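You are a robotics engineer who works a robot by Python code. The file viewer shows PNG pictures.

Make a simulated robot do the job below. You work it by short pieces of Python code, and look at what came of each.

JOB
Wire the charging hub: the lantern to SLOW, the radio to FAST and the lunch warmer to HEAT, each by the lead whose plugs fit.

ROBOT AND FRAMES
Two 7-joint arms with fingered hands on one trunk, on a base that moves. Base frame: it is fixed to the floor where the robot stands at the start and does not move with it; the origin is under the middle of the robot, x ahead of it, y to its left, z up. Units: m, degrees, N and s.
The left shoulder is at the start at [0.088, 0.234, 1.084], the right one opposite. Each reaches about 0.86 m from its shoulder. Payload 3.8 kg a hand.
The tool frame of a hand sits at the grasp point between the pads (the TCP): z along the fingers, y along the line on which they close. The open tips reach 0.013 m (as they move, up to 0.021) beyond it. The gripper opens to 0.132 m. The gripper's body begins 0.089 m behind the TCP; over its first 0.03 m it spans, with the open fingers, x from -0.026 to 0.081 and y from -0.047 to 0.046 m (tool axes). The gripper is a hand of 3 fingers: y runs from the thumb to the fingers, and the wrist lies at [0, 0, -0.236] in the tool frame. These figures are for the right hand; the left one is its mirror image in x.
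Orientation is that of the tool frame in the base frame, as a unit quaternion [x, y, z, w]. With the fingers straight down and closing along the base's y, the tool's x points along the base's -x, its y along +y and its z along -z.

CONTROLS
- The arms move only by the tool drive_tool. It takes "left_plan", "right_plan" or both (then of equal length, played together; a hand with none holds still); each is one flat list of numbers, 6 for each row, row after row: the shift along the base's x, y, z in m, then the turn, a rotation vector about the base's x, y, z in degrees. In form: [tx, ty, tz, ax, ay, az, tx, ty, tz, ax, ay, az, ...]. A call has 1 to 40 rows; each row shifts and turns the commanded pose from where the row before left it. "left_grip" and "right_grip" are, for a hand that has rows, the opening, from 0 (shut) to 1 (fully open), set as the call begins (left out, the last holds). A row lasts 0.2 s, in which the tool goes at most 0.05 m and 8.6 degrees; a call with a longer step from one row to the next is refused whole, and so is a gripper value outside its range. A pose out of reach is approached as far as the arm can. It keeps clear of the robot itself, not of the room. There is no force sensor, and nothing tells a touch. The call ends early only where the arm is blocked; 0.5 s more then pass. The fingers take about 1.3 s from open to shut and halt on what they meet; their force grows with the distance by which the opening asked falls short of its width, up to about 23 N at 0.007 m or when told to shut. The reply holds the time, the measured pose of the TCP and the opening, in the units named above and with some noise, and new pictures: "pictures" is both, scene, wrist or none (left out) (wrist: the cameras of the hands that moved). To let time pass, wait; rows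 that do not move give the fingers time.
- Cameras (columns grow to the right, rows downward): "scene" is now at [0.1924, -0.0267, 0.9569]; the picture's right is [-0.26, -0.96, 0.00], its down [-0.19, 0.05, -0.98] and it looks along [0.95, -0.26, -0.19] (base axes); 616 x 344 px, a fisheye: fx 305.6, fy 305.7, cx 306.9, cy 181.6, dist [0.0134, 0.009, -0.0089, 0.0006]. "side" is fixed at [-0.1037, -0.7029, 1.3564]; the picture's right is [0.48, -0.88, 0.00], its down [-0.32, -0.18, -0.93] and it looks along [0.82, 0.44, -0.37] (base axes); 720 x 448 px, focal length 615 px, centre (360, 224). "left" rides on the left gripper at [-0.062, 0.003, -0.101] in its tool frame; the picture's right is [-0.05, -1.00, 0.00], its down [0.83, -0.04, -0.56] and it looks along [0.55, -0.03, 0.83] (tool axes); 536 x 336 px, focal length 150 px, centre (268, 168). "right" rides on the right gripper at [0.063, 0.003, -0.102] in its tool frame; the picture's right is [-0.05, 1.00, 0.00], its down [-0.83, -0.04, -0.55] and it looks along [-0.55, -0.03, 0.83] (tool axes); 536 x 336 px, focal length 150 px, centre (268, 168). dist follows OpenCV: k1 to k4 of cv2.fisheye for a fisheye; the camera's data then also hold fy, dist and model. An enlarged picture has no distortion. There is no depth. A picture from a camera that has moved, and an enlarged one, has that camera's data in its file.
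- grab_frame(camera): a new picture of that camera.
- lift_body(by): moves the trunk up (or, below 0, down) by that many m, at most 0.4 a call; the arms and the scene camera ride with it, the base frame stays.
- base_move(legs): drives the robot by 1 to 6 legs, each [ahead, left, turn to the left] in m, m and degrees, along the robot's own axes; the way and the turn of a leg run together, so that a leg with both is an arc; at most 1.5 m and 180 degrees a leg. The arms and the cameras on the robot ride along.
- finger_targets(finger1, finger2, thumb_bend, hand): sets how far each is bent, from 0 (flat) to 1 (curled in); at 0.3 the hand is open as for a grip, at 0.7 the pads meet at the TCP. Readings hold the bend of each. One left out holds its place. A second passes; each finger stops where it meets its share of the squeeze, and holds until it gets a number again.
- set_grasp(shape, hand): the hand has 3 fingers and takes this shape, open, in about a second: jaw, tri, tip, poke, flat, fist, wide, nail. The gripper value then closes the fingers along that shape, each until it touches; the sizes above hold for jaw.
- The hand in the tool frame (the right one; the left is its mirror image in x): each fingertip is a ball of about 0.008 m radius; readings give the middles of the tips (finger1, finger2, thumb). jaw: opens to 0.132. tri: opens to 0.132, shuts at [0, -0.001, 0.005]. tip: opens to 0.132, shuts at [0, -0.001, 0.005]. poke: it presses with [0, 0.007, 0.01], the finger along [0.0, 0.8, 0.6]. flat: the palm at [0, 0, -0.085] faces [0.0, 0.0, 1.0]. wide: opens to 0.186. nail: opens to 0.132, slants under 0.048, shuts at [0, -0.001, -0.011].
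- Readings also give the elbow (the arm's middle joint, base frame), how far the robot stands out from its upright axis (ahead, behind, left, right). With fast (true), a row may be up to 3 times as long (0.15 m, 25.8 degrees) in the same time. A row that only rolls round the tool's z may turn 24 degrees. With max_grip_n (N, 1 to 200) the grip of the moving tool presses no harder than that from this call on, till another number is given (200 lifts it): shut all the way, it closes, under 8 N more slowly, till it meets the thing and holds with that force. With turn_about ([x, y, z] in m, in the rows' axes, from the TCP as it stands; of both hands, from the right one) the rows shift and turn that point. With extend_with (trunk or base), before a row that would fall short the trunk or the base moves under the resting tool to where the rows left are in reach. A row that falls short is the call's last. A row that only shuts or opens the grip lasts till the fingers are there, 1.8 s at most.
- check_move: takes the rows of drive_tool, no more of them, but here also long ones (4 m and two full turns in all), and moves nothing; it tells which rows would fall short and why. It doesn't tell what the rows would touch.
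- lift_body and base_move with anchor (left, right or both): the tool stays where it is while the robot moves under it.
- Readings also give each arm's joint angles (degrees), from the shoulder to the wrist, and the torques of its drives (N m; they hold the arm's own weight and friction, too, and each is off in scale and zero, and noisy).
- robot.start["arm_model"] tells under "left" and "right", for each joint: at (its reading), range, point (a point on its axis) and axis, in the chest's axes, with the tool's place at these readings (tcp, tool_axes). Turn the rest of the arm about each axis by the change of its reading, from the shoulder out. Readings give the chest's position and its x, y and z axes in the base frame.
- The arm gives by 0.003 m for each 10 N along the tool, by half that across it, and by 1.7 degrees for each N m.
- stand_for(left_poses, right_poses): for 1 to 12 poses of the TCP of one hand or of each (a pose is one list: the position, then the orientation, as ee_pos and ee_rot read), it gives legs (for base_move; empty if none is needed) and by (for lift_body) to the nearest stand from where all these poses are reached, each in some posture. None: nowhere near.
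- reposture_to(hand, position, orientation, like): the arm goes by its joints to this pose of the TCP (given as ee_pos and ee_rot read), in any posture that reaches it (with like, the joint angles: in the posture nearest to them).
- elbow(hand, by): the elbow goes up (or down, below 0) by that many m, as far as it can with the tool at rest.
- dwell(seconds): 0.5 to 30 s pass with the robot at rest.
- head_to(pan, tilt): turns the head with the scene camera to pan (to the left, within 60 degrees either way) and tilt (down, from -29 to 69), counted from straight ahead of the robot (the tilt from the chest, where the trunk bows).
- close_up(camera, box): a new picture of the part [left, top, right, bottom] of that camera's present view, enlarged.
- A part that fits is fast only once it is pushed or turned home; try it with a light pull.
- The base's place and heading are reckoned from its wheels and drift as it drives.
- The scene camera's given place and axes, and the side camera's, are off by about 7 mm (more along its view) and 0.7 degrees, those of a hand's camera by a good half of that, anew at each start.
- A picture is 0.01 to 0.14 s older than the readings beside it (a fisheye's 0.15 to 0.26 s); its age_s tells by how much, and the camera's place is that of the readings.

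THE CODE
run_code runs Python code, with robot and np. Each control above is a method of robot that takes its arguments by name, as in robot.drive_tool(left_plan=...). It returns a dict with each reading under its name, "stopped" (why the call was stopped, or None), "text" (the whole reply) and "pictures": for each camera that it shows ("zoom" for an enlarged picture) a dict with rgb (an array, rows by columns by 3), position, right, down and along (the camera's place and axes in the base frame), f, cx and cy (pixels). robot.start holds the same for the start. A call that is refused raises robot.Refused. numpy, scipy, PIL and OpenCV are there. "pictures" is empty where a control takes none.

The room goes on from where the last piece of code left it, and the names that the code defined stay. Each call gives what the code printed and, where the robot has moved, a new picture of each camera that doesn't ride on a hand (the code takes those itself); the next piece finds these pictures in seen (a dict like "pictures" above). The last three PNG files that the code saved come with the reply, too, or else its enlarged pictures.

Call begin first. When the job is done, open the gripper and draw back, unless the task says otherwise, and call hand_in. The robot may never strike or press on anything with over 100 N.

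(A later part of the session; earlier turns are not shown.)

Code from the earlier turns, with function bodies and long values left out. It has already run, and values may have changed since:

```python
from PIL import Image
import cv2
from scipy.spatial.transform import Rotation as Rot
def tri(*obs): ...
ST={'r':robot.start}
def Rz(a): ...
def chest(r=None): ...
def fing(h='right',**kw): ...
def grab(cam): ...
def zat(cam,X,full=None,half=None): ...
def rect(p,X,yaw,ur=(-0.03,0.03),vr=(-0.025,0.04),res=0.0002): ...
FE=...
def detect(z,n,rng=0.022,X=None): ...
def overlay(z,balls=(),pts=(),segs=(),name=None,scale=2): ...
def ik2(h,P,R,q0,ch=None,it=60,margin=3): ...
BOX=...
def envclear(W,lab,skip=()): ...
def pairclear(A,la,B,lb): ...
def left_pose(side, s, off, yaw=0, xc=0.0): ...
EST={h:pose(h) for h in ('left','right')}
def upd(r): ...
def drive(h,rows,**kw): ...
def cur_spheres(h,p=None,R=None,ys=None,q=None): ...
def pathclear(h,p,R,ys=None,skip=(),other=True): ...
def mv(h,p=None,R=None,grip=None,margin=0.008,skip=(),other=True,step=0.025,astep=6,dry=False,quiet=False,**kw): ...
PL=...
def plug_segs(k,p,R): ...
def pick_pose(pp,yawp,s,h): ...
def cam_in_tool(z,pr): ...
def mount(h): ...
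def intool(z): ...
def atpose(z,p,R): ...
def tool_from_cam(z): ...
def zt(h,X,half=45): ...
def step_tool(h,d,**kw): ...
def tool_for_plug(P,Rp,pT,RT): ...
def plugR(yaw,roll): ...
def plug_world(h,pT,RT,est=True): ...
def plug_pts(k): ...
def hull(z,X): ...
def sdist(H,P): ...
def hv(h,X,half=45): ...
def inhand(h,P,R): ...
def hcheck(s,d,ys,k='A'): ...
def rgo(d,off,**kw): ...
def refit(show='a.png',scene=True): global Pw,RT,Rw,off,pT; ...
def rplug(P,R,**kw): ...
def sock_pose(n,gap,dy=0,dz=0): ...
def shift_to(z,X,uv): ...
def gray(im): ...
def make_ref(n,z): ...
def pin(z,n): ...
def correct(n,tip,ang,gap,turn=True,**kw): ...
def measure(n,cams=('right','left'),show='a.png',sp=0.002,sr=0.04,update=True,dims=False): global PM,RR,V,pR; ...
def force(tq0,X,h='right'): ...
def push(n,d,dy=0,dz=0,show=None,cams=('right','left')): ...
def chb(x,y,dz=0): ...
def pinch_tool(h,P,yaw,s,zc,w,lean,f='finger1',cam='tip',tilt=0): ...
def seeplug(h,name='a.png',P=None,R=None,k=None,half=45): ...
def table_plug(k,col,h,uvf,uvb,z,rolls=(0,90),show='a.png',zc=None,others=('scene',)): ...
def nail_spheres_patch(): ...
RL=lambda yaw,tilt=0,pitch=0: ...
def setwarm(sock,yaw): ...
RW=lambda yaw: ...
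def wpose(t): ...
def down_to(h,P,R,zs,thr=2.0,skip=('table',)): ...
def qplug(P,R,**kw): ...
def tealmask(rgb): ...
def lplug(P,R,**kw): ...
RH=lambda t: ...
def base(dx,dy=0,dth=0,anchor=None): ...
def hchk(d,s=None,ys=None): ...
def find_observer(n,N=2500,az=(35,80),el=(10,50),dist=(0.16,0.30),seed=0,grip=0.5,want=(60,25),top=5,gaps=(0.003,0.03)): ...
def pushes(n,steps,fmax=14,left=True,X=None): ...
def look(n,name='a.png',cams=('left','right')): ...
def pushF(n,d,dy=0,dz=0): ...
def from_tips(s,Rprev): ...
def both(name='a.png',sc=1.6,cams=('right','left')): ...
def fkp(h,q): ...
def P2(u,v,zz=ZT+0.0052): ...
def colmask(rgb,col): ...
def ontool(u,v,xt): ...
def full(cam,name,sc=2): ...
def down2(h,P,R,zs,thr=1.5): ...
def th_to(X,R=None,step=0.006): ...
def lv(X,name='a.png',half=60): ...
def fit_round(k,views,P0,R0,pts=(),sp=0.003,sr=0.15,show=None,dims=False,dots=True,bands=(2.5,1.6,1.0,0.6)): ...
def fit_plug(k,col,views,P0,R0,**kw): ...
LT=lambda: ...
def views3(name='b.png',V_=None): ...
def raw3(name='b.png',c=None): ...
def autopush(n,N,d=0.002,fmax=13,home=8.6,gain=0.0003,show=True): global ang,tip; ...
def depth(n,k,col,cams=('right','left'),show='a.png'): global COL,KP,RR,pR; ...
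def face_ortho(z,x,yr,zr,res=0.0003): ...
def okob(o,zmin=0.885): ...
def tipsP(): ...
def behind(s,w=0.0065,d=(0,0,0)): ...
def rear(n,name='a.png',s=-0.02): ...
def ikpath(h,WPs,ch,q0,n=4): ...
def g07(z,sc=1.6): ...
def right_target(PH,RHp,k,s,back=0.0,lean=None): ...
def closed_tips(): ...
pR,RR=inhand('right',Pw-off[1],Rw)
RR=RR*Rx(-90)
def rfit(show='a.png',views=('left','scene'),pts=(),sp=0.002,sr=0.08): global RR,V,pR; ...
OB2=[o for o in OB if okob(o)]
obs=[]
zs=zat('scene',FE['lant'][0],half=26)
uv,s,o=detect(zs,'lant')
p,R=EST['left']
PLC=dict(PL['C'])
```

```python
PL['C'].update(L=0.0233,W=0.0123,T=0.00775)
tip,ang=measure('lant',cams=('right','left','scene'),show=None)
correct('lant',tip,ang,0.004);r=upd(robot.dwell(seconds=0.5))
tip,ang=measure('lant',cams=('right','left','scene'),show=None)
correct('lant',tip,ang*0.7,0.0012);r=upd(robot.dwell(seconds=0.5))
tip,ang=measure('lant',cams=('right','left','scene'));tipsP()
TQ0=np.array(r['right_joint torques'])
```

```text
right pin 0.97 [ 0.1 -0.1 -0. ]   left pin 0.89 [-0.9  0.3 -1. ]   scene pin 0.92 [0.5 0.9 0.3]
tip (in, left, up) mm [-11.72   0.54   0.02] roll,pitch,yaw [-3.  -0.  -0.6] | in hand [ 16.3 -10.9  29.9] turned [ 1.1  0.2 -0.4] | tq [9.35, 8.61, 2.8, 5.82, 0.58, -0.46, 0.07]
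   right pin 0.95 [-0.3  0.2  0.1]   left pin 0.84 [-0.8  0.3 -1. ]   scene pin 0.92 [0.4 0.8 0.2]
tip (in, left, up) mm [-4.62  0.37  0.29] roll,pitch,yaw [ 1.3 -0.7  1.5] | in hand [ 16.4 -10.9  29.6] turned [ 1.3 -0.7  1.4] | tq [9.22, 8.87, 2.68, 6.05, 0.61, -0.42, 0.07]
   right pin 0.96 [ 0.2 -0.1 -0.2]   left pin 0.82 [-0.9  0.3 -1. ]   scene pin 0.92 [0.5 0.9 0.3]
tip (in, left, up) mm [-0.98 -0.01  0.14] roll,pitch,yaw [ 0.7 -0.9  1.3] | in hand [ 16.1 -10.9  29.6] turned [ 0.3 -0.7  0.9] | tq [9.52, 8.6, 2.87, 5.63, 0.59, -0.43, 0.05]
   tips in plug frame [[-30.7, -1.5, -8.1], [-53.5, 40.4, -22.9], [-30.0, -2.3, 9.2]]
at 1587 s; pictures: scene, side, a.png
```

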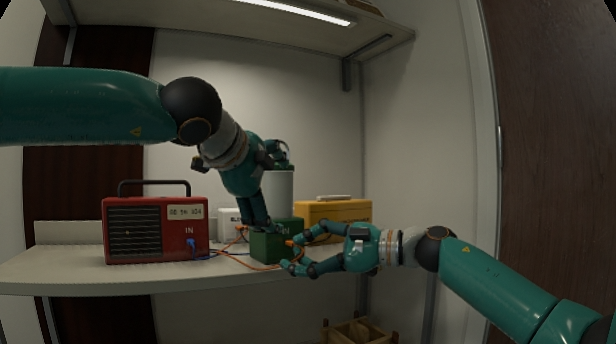

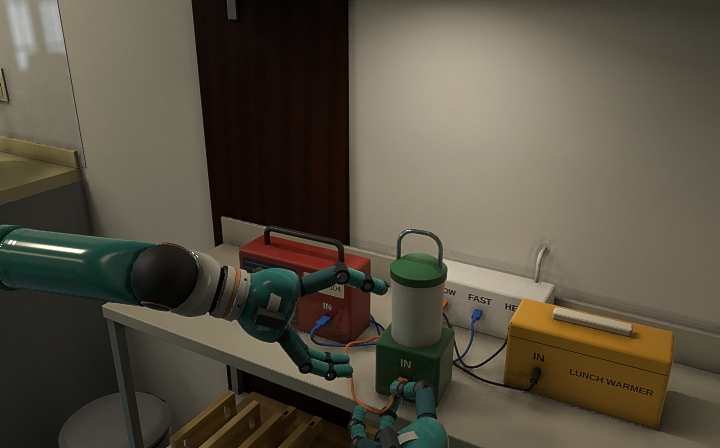

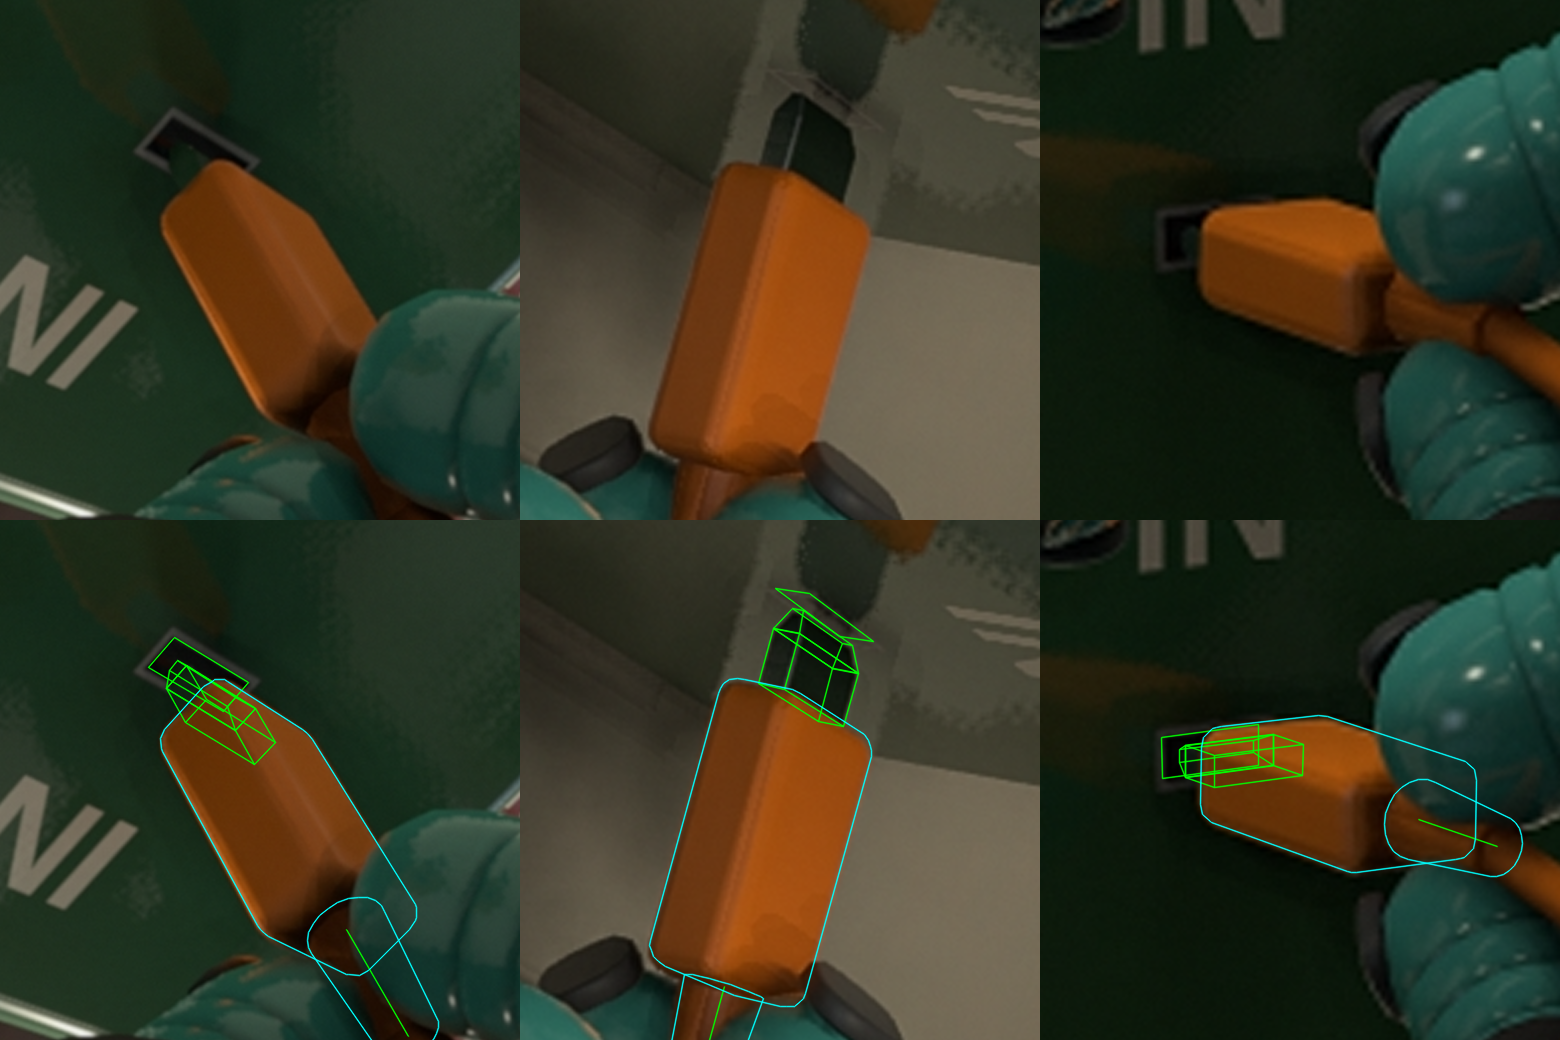

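```python
C3=('right','left','scene')
for i in range(3):
    tip,ang=push('lant',0.0014,0.0001 if i else 0,0,show='a.png',cams=C3);F=Rz(FE['lant'][1]).inv().apply(force(TQ0,FE['lant'][0]))
    if F[0]>3.5 or max(abs(ang[1:]))>4: break
```

```text
right pin 0.96 [-0.3  0.4 -0.1]   left pin 0.83 [-0.9  0.2 -0.9]   scene pin 0.92 [0.4 0.8 0.2]
tip (in, left, up) mm [-0.22 -0.14  0.1 ] roll,pitch,yaw [ 1.  -1.2  1.2] | in hand [ 16.2 -11.   29.1] turned [ 0.3 -0.3 -0.2] | tq [9.9, 8.81, 2.86, 5.83, 0.53, -0.6, 0.06]
   force by hand (in,left,up) N [1.5 0.1 0.2] tips [[12.1, 5.5, 2.7], [0.9, -7.6, 2.3]]
   right pin 0.96 [-0.2  0.2 -0.1]   left pin 0.82 [-1.   0.1 -0.8]   scene pin 0.92 [0.4 0.8 0.3]
tip (in, left, up) mm [ 0.87 -0.19  0.12] roll,pitch,yaw [ 2.1 -1.5  0.8] | in hand [ 16.  -10.7  28.8] turned [ 1.1 -0.3 -0.4] | tq [10.95, 8.34, 2.89, 5.79, 0.52, -0.82, 0.06]
   force by hand (in,left,up) N [3.8 0.5 0.4] tips [[13.3, 6.9, 3.1], [0.0, -5.9, 2.0]]
at 1589 s; pictures: scene, side, a.png
```

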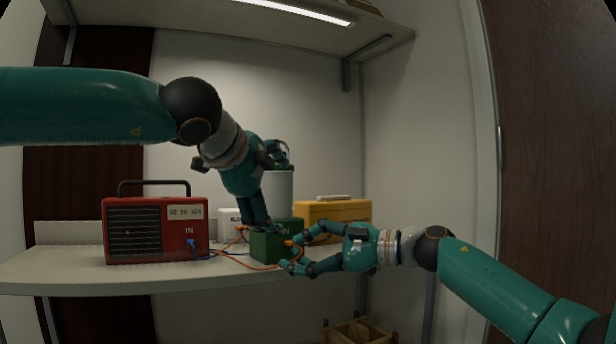

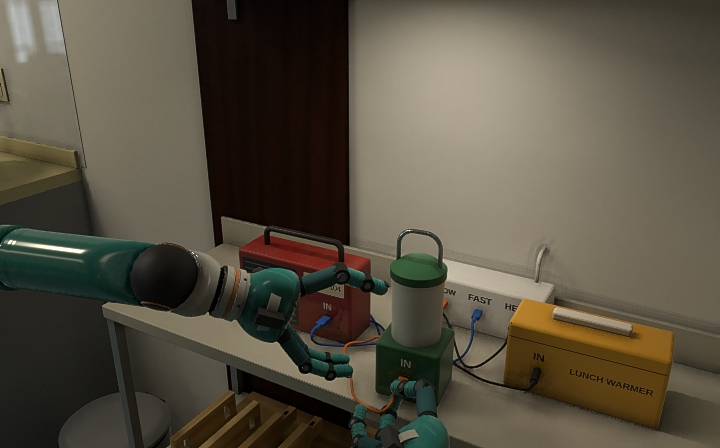

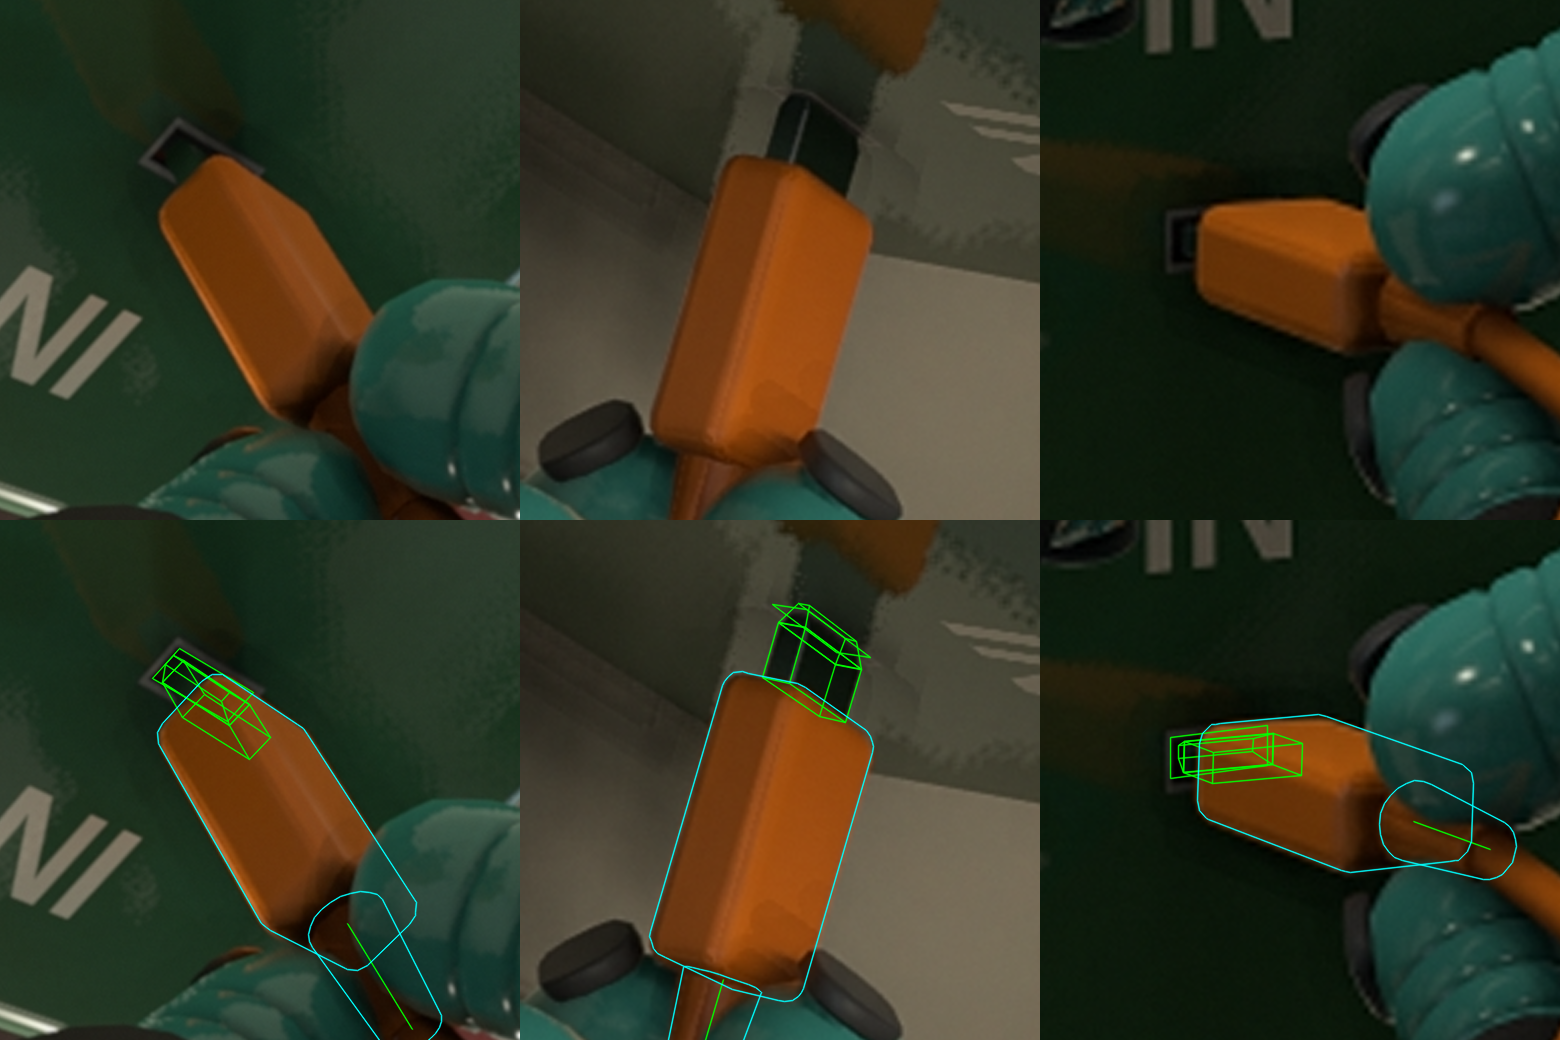

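```python
Rs=Rz(FE['lant'][1]);drive('right',[list(Rs.apply([-0.002,0,0]))+[0,0,0]]*3);r=upd(robot.dwell(seconds=0.5))
tip,ang=measure('lant',cams=C3,show=None);tipsP()
cc=FE['lant'][0]+Rs.apply([0.0358,0,0]);print(cc)
BOX['lbase']=((cc[0],cc[1]),(0.037,0.046),4.6,(0.821,0.903));BOX['ltop']=((cc[0],cc[1]),(0.036,0.036),4.6,(0.821,1.06))
def cylpose(az,e,zg,back=0.004,up=1):
    a,e=np.radians(az),np.radians(e);z=np.array([np.cos(e)*np.cos(a),-np.cos(e)*np.sin(a),-np.sin(e)]);x=up*np.array([np.sin(e)*np.cos(a),-np.sin(e)*np.sin(a),np.cos(e)])
    R=Rot.from_matrix(np.stack([x,np.cross(z,x),z],1));return np.array([cc[0],cc[1],zg])-z*back,R
RA=np.vstack([cur_spheres('right',*tool_for_plug(*sock_pose('lant',g),pR,RR))[0] for g in (0.005,-0.012)])
mL=mount('left')
for az in (40,50,60):
  for e in (25,35,45):
    p,R=cylpose(az,e,0.932);q=np.array(ST['r']['left_joint angles'])
    p0,R0=EST['left'];rv=(R*R0.inv()).as_rotvec()
    for t in np.linspace(0,1,7)[1:]: q,err,pts=ik2('left',p0+(p-p0)*t,Rot.from_rotvec(rv*t)*R0,q,margin=0)
    W,lab,_=cur_spheres('left',p,R,[0.06]*3,q);c={k:(round(v[0]*1000),v[1]) for k,v in envclear(W,lab,('ltop',)).items() if v[0]<0.025}
    C=p+R.apply(mL['position']);u=Rs.inv().apply(C-FE['lant'][0]);v=R.inv().apply(FE['lant'][0]-C)
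    print(az,e,q.round(),round(err*1000,1),c,'other',round((np.linalg.norm(W[:,None,:3]-RA[None,:,:3],axis=2)-W[:,None,3]-RA[None,:,3]).min()*1000),'cam',u.round(3),'px',np.round([268+150*(v@mL['right'])/(v@mL['along']),168+150*(v@mL['down'])/(v@mL['along'])]))
```

```text
right pin 0.97 [-0.2  0.4 -0.3]   left pin 0.84 [-0.8  0.3 -1. ]   scene pin 0.92 [0.5 0.9 0.3]
tip (in, left, up) mm [-4.64  0.45  0.24] roll,pitch,yaw [ 1.4 -1.9  1. ] | in hand [ 15.6 -10.9  29.5] turned [-0.6 -0.4  0.2] | tq [9.94, 8.49, 2.84, 5.82, 0.59, -0.45, 0.07]
   tips in plug frame [[-30.4, -1.8, -9.7], [-54.0, 39.5, -22.8], [-30.8, -1.2, 8.8]]
[ 0.5568 -0.4432  0.8617]
40 25 [ 106.   -6.  -34.   35. -156.   36.  110.] 0.1 {'lbase': (11, 'f1')} other 21 cam [-0.053  0.083  0.058] px [230.  40.]
40 35 [ 120.  -11.  -36.   11. -135.   37.   96.] 4.3 {'lbase': (13, 'f1')} other 24 cam [-0.053  0.084  0.079] px [235.  48.]
40 45 [ 121.   -3.  -66.   24. -110.   46.  106.] 33.9 {'lbase': (14, 'f1')} other 25 cam [-0.051  0.081  0.1  ] px [238.  57.]
50 25 [ 108.   -2.  -40.   30. -126.   31.   86.] 0.1 {'lbase': (15, 'f1')} other 22 cam [-0.037  0.098  0.058] px [225.  45.]
50 35 [ 119.   -8.  -40.   11. -113.   37.   75.] 8.1 {'lbase': (16, 'f1')} other 22 cam [-0.037  0.098  0.079] px [230.  53.]
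50 45 [120.  -0. -68.  25. -97.  44.  90.] 38.0 {'lbase': (18, 'f1')} other 22 cam [-0.035  0.095  0.1  ] px [234.  63.]
60 25 [115.  -5. -38.  11. -88.  32.  43.] 4.0 {'lbase': (18, 'f1')} other 22 cam [-0.019  0.109  0.058] px [223.  50.]
60 35 [116.  -1. -54.  20. -92.  39.  63.] 24.5 {'lbase': (19, 'f1')} other 22 cam [-0.019  0.109  0.079] px [227.  59.]
60 45 [119.  -0. -62.  22. -91.  47.  72.] 48.8 {'lbase': (21, 'f1')} other 23 cam [-0.018  0.106  0.1  ] px [231.  68.]
at 1591 s; pictures: scene, side, 3470_zoom.png, 3472_zoom.png, 3474_zoom.png
```

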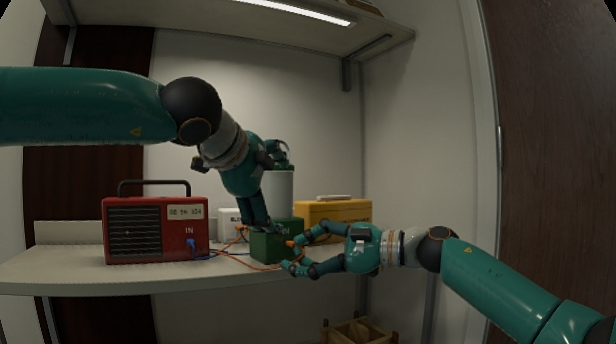

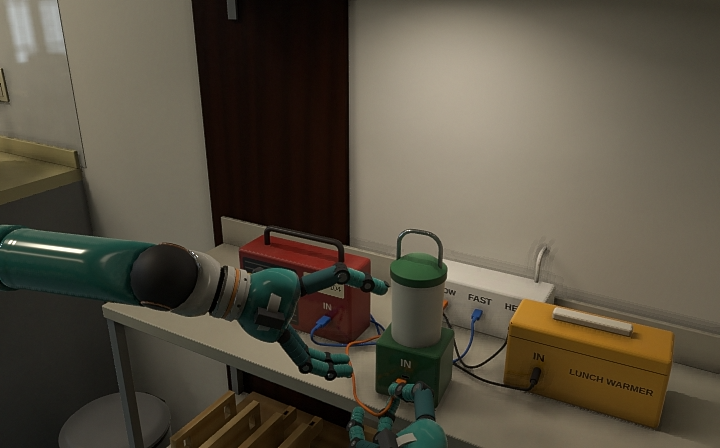

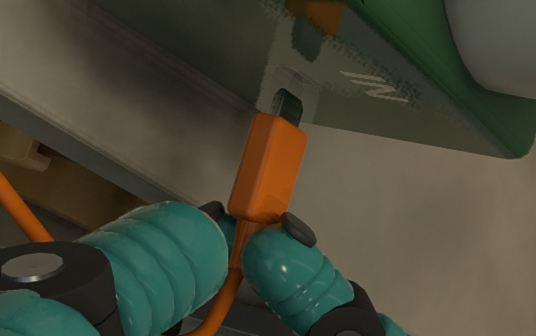

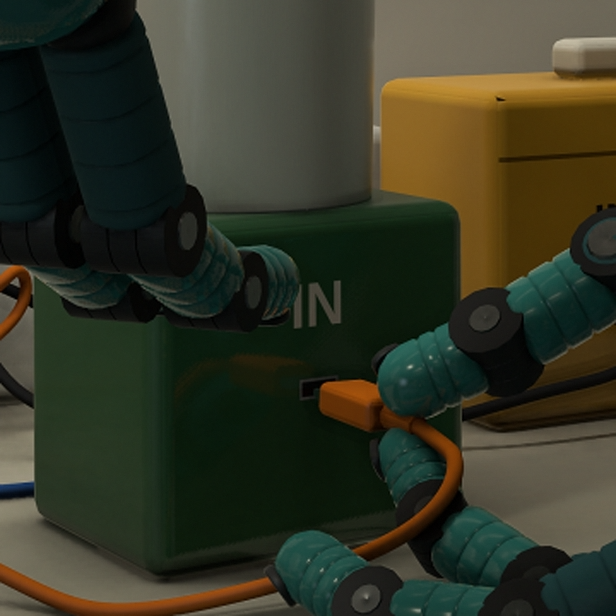

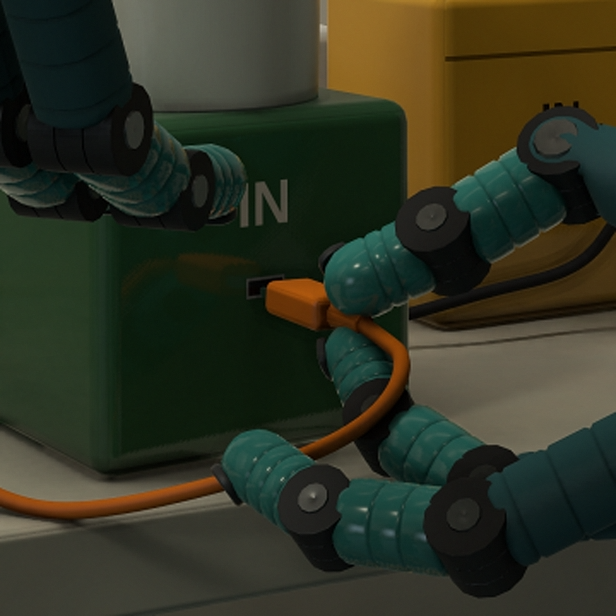

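```python
drive('right',[list(Rs.apply([-0.005,0,0]))+[0,0,0]]*3)
p,R=EST['left'];mv('left',p-R.apply([0,0,0.045])+[0,0,0.01],R,step=0.02)
base(0.055,-0.05,0,anchor='both');print(ST['r']['left_joint angles'],ST['r']['right_joint angles'],ST['r']['right_fingertips'])
obs=[]
for h in ('right','left'):
    z=hv(h,FE['lant'][0]+[0,0,0.008]);uv,s,o=detect(z,'lant');print(h,uv,round(s,2),np.round(o,4));obs.append((z,*uv))
zs=zat('scene',FE['lant'][0],half=26);uv,s,o=detect(zs,'lant');print(uv,s,np.round(o,4))
print(tri(*obs),tri(obs[0],(zs,*uv)))
for az in (45,55):
  for e in (22,30):
    p,R=cylpose(az,e,0.93);pb=p-R.apply([0,0,0.075])
    print(az,e);ikpath('left',[EST['left'],(pb,R),(p,R)],chest(),ST['r']['left_joint angles'],n=8)
    mv('left',pb,R,grip=0.95,dry=True)
```

```text
left [ 0.4398 -0.3738  0.9818] err [-0.8  0.9 -1. ] [-0.1 -0.  -0.1] open 0.0965 q [109, 29, -70, 91, -146, 44, 56] {}
base [-0.1074, -0.2024, 0.5] [0.59, 0.28, 0.345, 0.454] L [0.4402, -0.3724, 0.9825] R [0.4614, -0.4479, 0.8647]
[105.5, 37.4, -67.6, 110.5, -149.8, 53.2, 62.0] [24.1, 27.9, 15.8, 112.2, -94.0, 40.3, -6.8] [[0.0133, 0.0069, 0.0031], [-0.0121, 0.0492, 0.0048], [0.0, -0.0059, 0.002]]
right [298.8472 130.8365] 0.91 [ 0.0002 -0.0005]
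left [245.1385 164.3705] 0.77 [-0.0004  0.0011]
[306.0497 304.9194] 0.532469630241394 [-0.001  -0.0006]
(array([ 0.5214, -0.4464,  0.8617]), array([0.0005, 0.0005])) (array([ 0.5218, -0.4456,  0.8612]), array([0.0003, 0.0003]))
45 22
    [ 0.505 -0.391  0.96 ] [  84.   15.  -39.   94. -157.   59.  118.] err 0.0 elbow [0.25 0.01 0.91]
    [ 0.554 -0.441  0.931] [  90.    8.  -40.   72. -157.   47.  115.] err 0.0 elbow [ 0.25 -0.04  0.93]
NOT MOVED left {} every row is in reach
45 30
    [ 0.508 -0.395  0.97 ] [  92.   16.  -40.   89. -148.   66.  119.] err 0.0 elbow [0.27 0.   0.95]
    [ 0.554 -0.441  0.932] [  96.    8.  -42.   68. -148.   54.  113.] err 0.0 elbow [ 0.27 -0.05  0.96]
NOT MOVED left {} every row is in reach
55 22
    [ 0.515 -0.383  0.96 ] [  87.   23.  -41.   90. -138.   49.  107.] err 0.0 elbow [0.27 0.05 0.94]
    [ 0.555 -0.44   0.931] [  93.   13.  -44.   69. -135.   39.  100.] err 0.0 elbow [ 0.27 -0.02  0.95]
NOT MOVED left {} every row is in reach
55 30
    [ 0.518 -0.387  0.97 ] [  94.   22.  -43.   85. -131.   57.  107.] err 0.0 elbow [0.28 0.03 0.97]
    [ 0.555 -0.44   0.932] [  98.   12.  -45.   64. -130.   47.   99.] err 0.0 elbow [ 0.28 -0.03  0.98]
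NOT MOVED left {'ltop': (23, 'th', 0.32)} every row is in reach
at 1596 s; pictures: scene, side, 3481_zoom.png, 3482_zoom.png, 3484_zoom.png
```

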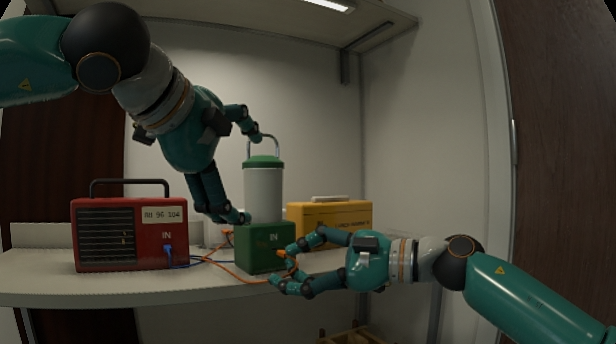

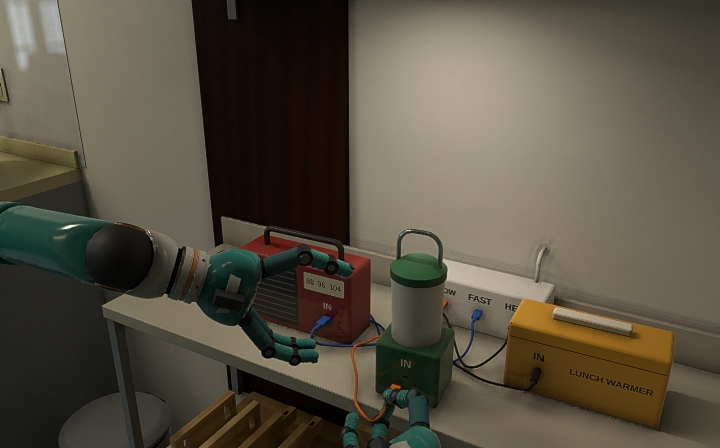

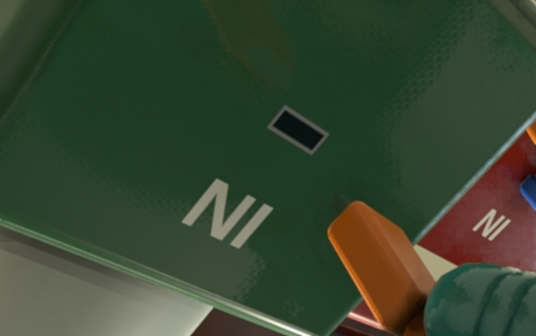

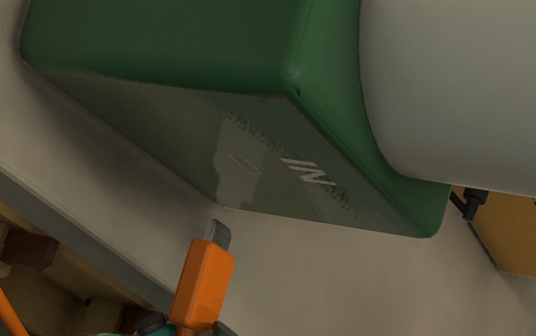

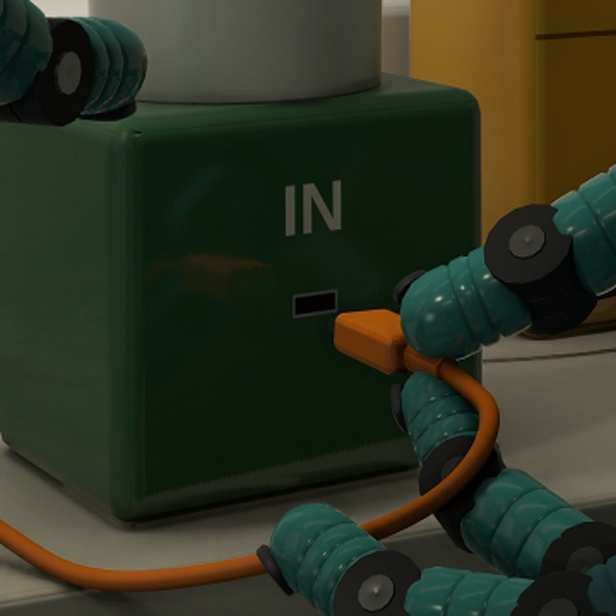

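```python
p,R=cylpose(53,25,0.93)
mv('left',p-R.apply([0,0,0.075]),R,grip=0.9,step=0.02,astep=7)
mv('left',p,R,skip=('ltop',),step=0.014)
r=upd(robot.dwell(seconds=0.5));TL0=np.array(r['left_joint torques']);print(r['left_fingertips'])
g=grab('left');g=atpose(g,*EST['left']) if False else g
an=np.radians(np.arange(0,360,15));segs=[]
for z_ in (0.903,0.93,0.98):
    ring=[np.array([cc[0]+0.034*np.cos(a),cc[1]+0.034*np.sin(a),z_]) for a in an];segs+=list(zip(ring,ring[1:]+ring[:1]))
overlay(g,EST['left'][0]+EST['left'][1].apply(np.array(r['left_fingertips'])),segs=segs,scale=2.2,name='a.png');
Image.fromarray(g07(zat('side',(0.54,-0.43,0.92),half=100),1.4)).save('c.png')
```

```text
left [ 0.515  -0.3847  0.9624] err [ 1.3  1.3 -1. ] [ 0.1 -0.1 -0.1] open 0.1182 q [89, 22, -41, 90, -140, 54, 110] {}
left [ 0.5549 -0.4406  0.9312] err [ 0.3 -0.3 -0.5] [ 0.2 -0.2 -0.2] open 0.1182 q [94, 12, -43, 69, -138, 44, 103] {'lbase': (19, 'f1', 1.0)}
[[-0.011, 0.067, 0.0046], [0.0119, 0.067, 0.0052], [-0.0003, -0.069, 0.0036]]
at 1601 s; pictures: scene, side, a.png, c.png
```

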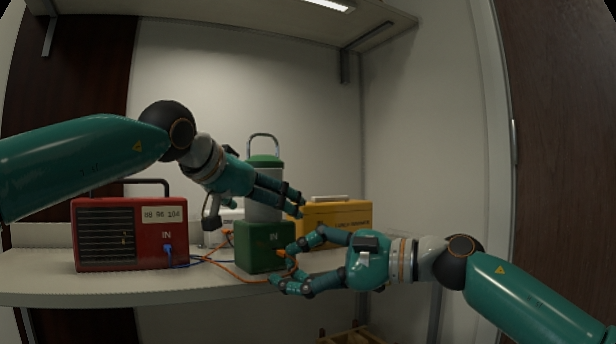

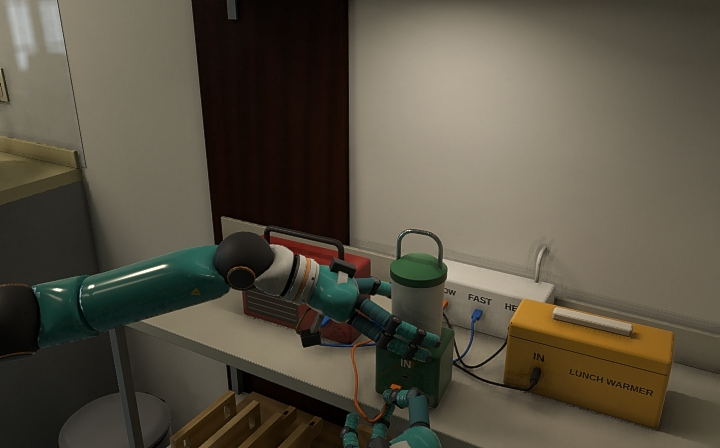

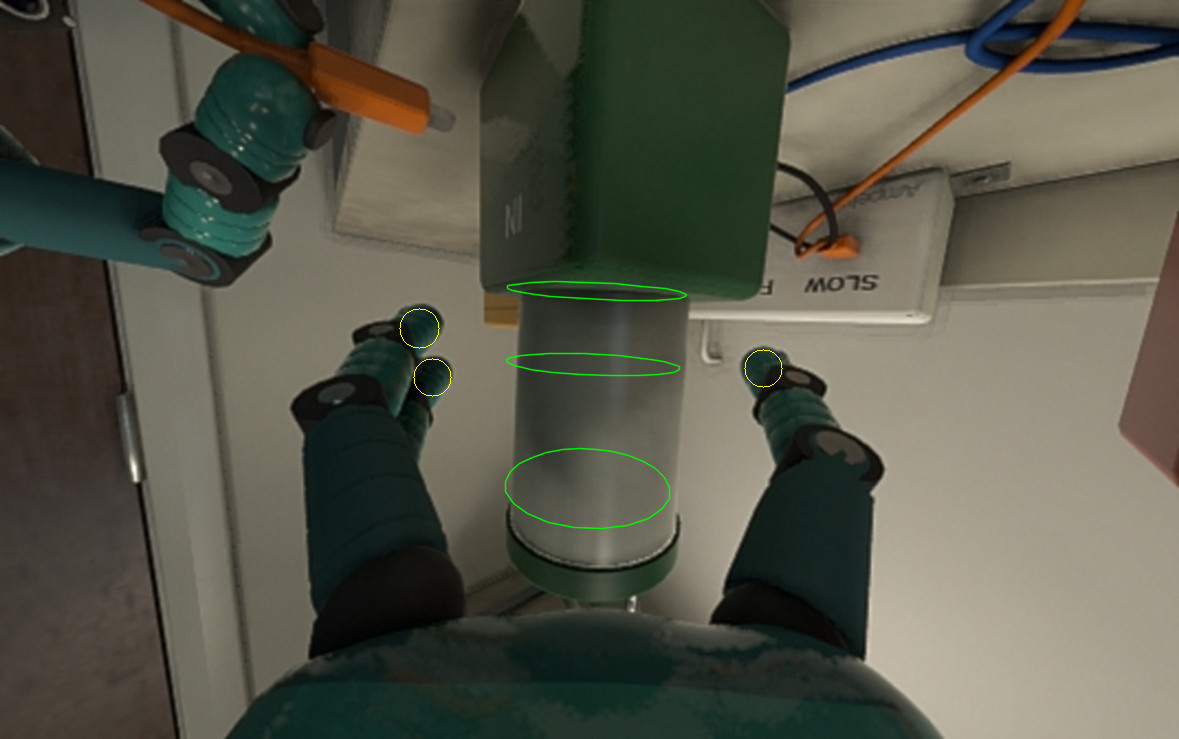

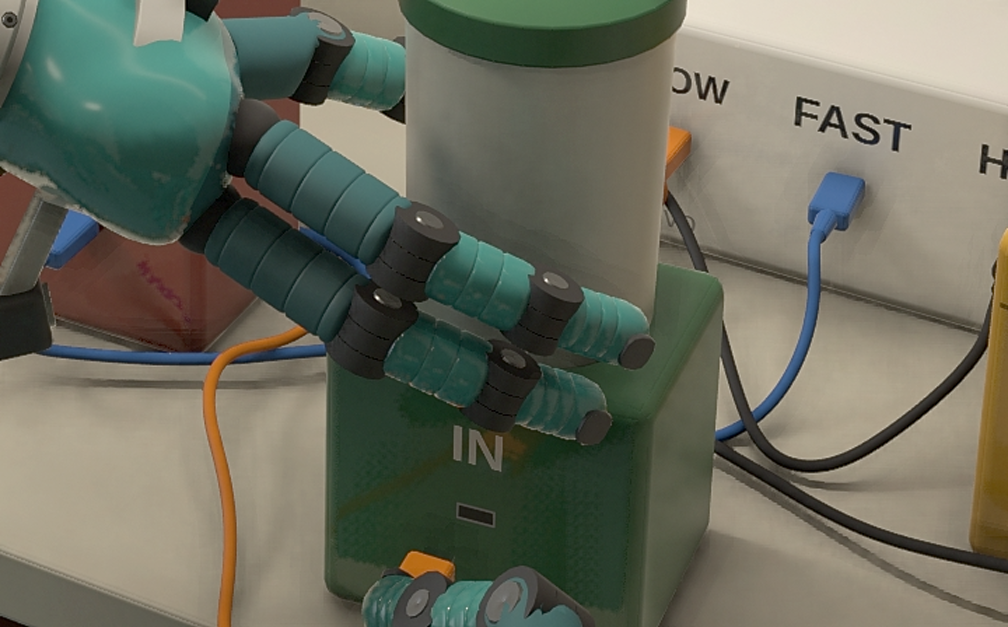

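```python
p,R=EST['left'];drive('left',[list(R.apply([0,-0.002,0.002])+[0,0,-0.003])+[0,0,0]])
fing('left',finger1=0.46,finger2=0.46,thumb_bend=0.46)
r=upd(robot.dwell(seconds=0.5));TL0=np.array(r['left_joint torques'])
fing('left',finger1=0.58,finger2=0.58,thumb_bend=0.58)
r=upd(robot.dwell(seconds=0.5));print('left F',force(TL0,EST['left'][0],'left').round(1))
obs=[]
for h in ('right','left'):
    z=hv(h,FE['lant'][0]+[0,0,0.008]);uv,s,o=detect(z,'lant');print(h,uv,round(s,2),np.round(o,4));obs.append((z,*uv))
zs=zat('scene',FE['lant'][0],half=26);uv,s,o=detect(zs,'lant');print(uv,s,np.round(o,4))
print(tri(*obs),tri(obs[0],(zs,*uv)))
Image.fromarray(np.hstack([rect(z,FE['lant'][0],FE['lant'][1],(-0.05,0.05),(-0.045,0.045)) for z in (obs[0][0],obs[1][0],zs)])).save('b.png')
tip,ang=measure('lant',cams=C3);tipsP()
```

```text
left bend [0.46, 0.46, 0.44] tips [[-11.4, 48.1, 5.6], [12.1, 47.6, 5.2], [0.1, -48.9, 4.1]]
left bend [0.51, 0.51, 0.53] tips [[-11.6, 38.5, 6.7], [12.0, 38.2, 5.9], [-0.3, -38.7, 5.5]]
left F [ 0.1 -1.9 -0.8]
right [298.9329 131.367 ] 0.91 [ 0.0001 -0.0004]
left [274.9157  96.4052] 0.65 [-0.0019  0.0012]
[306.0885 302.1185] 0.5246736407279968 [-0.0011 -0.0006]
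(array([ 0.5217, -0.4459,  0.8617]), array([0.0003, 0.0003])) (array([ 0.5218, -0.4455,  0.8612]), array([0.0003, 0.0003]))
   right pin 0.96 [-0.1 -0.1  0.4]   left pin 0.93 [-0.9 -0.3 -0.3]   scene pin 0.97 [0.3 0.6 0.2]
tip (in, left, up) mm [-18.38   2.64   0.19] roll,pitch,yaw [ 4.2 -1.8  0.3] | in hand [ 15.4 -10.9  29.5] turned [ 2.6  0.  -0.7] | tq [6.69, 6.82, 2.71, 5.77, 0.47, -0.58, 0.07]
   tips in plug frame [[-30.3, -2.8, -9.7], [-54.4, 37.6, -24.7], [-30.7, -1.3, 8.7]]
at 1605 s; pictures: scene, side, b.png, a.png
```

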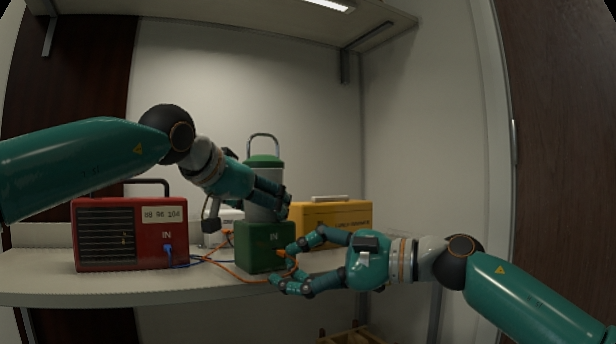

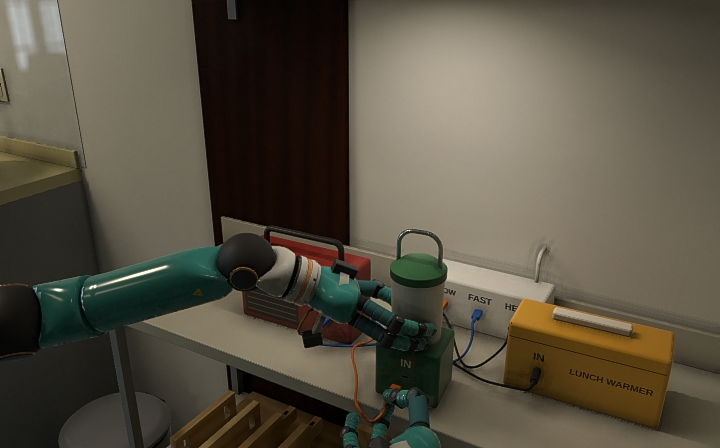

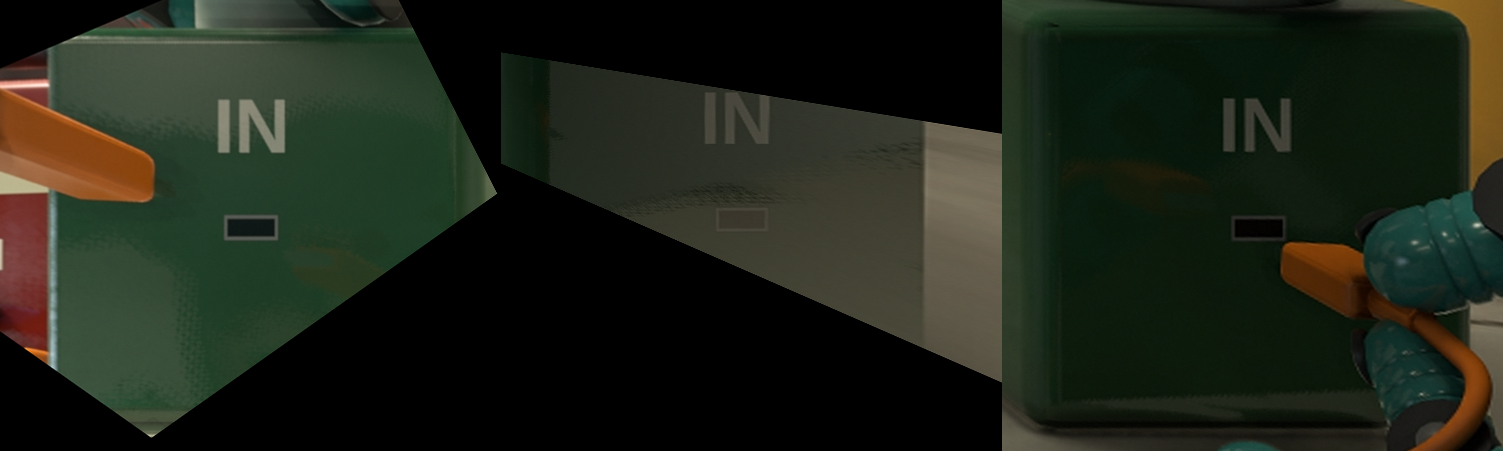

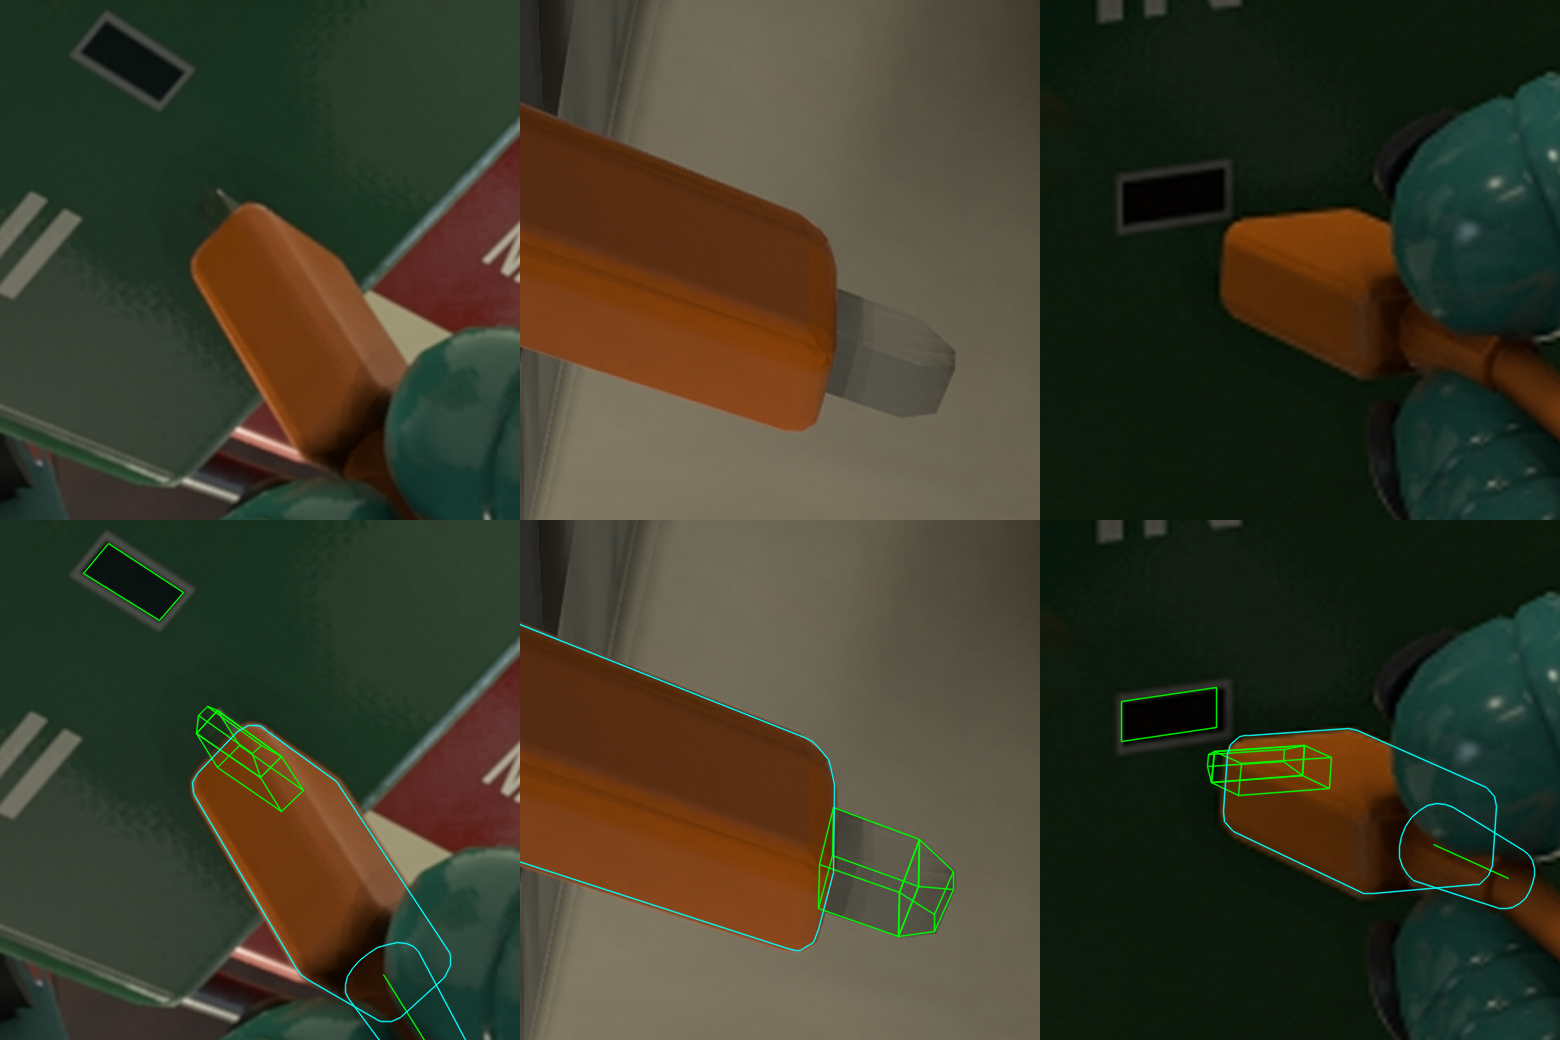

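```python
FE['lant']=[np.array([0.5217,-0.4458,0.8616]),5.0];Rs=Rz(5.0)
make_ref('lant',hv('right',FE['lant'][0]+[0,0,0.012]))
tip,ang=measure('lant',cams=C3,show=None)
correct('lant',tip,ang,0.005);r=upd(robot.dwell(seconds=0.5))
tip,ang=measure('lant',cams=C3,show=None)
correct('lant',tip,ang*0.8,0.0012);r=upd(robot.dwell(seconds=0.5))
tip,ang=measure('lant',cams=C3);tipsP()
TQ0=np.array(r['right_joint torques']);TL0=np.array(r['left_joint torques'])
```

```text
ref lant 0.9 [ 0.  -0.1  0.2]
   right pin 0.99 [-0.  -0.1  0.2]   left pin 0.89 [-0.3 -0.  -0.3]   scene pin 0.91 [0.5 1.1 0.3]
tip (in, left, up) mm [-18.39   2.86   0.26] roll,pitch,yaw [ 4.4 -1.7 -0.3] | in hand [ 15.2 -11.   30.2] turned [ 0.2  0.1 -0.2] | tq [6.69, 6.82, 2.71, 5.77, 0.47, -0.58, 0.07]
   right pin 0.97 [ 0.8 -0.5 -0.5]   left pin 0.9 [-0.3 -0.  -0.4]   scene pin 0.92 [0.5 1.1 0.2]
tip (in, left, up) mm [-3.97 -0.36 -0.69] roll,pitch,yaw [-0.6 -0.1  0.4] | in hand [ 15.1 -11.   30.2] turned [-0.6 -0.1  0.4] | tq [7.04, 7.13, 3.07, 5.6, 0.46, -0.66, 0.07]
   right pin 0.97 [-0.1  0.4 -0.6]   left pin 0.9 [-0.3 -0.  -0.4]   scene pin 0.92 [0.5 1.1 0.2]
tip (in, left, up) mm [-1.93  1.    0.39] roll,pitch,yaw [-0.5 -0.2  0.5] | in hand [ 15.1 -11.   30.4] turned [-0.3 -0.1  0.4] | tq [7.07, 7.53, 3.05, 5.56, 0.42, -0.66, 0.06]
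   tips in plug frame [[-31.0, -3.0, -9.9], [-54.7, 37.9, -24.3], [-31.4, -1.7, 8.5]]
at 1607 s; pictures: scene, side, a.png
```

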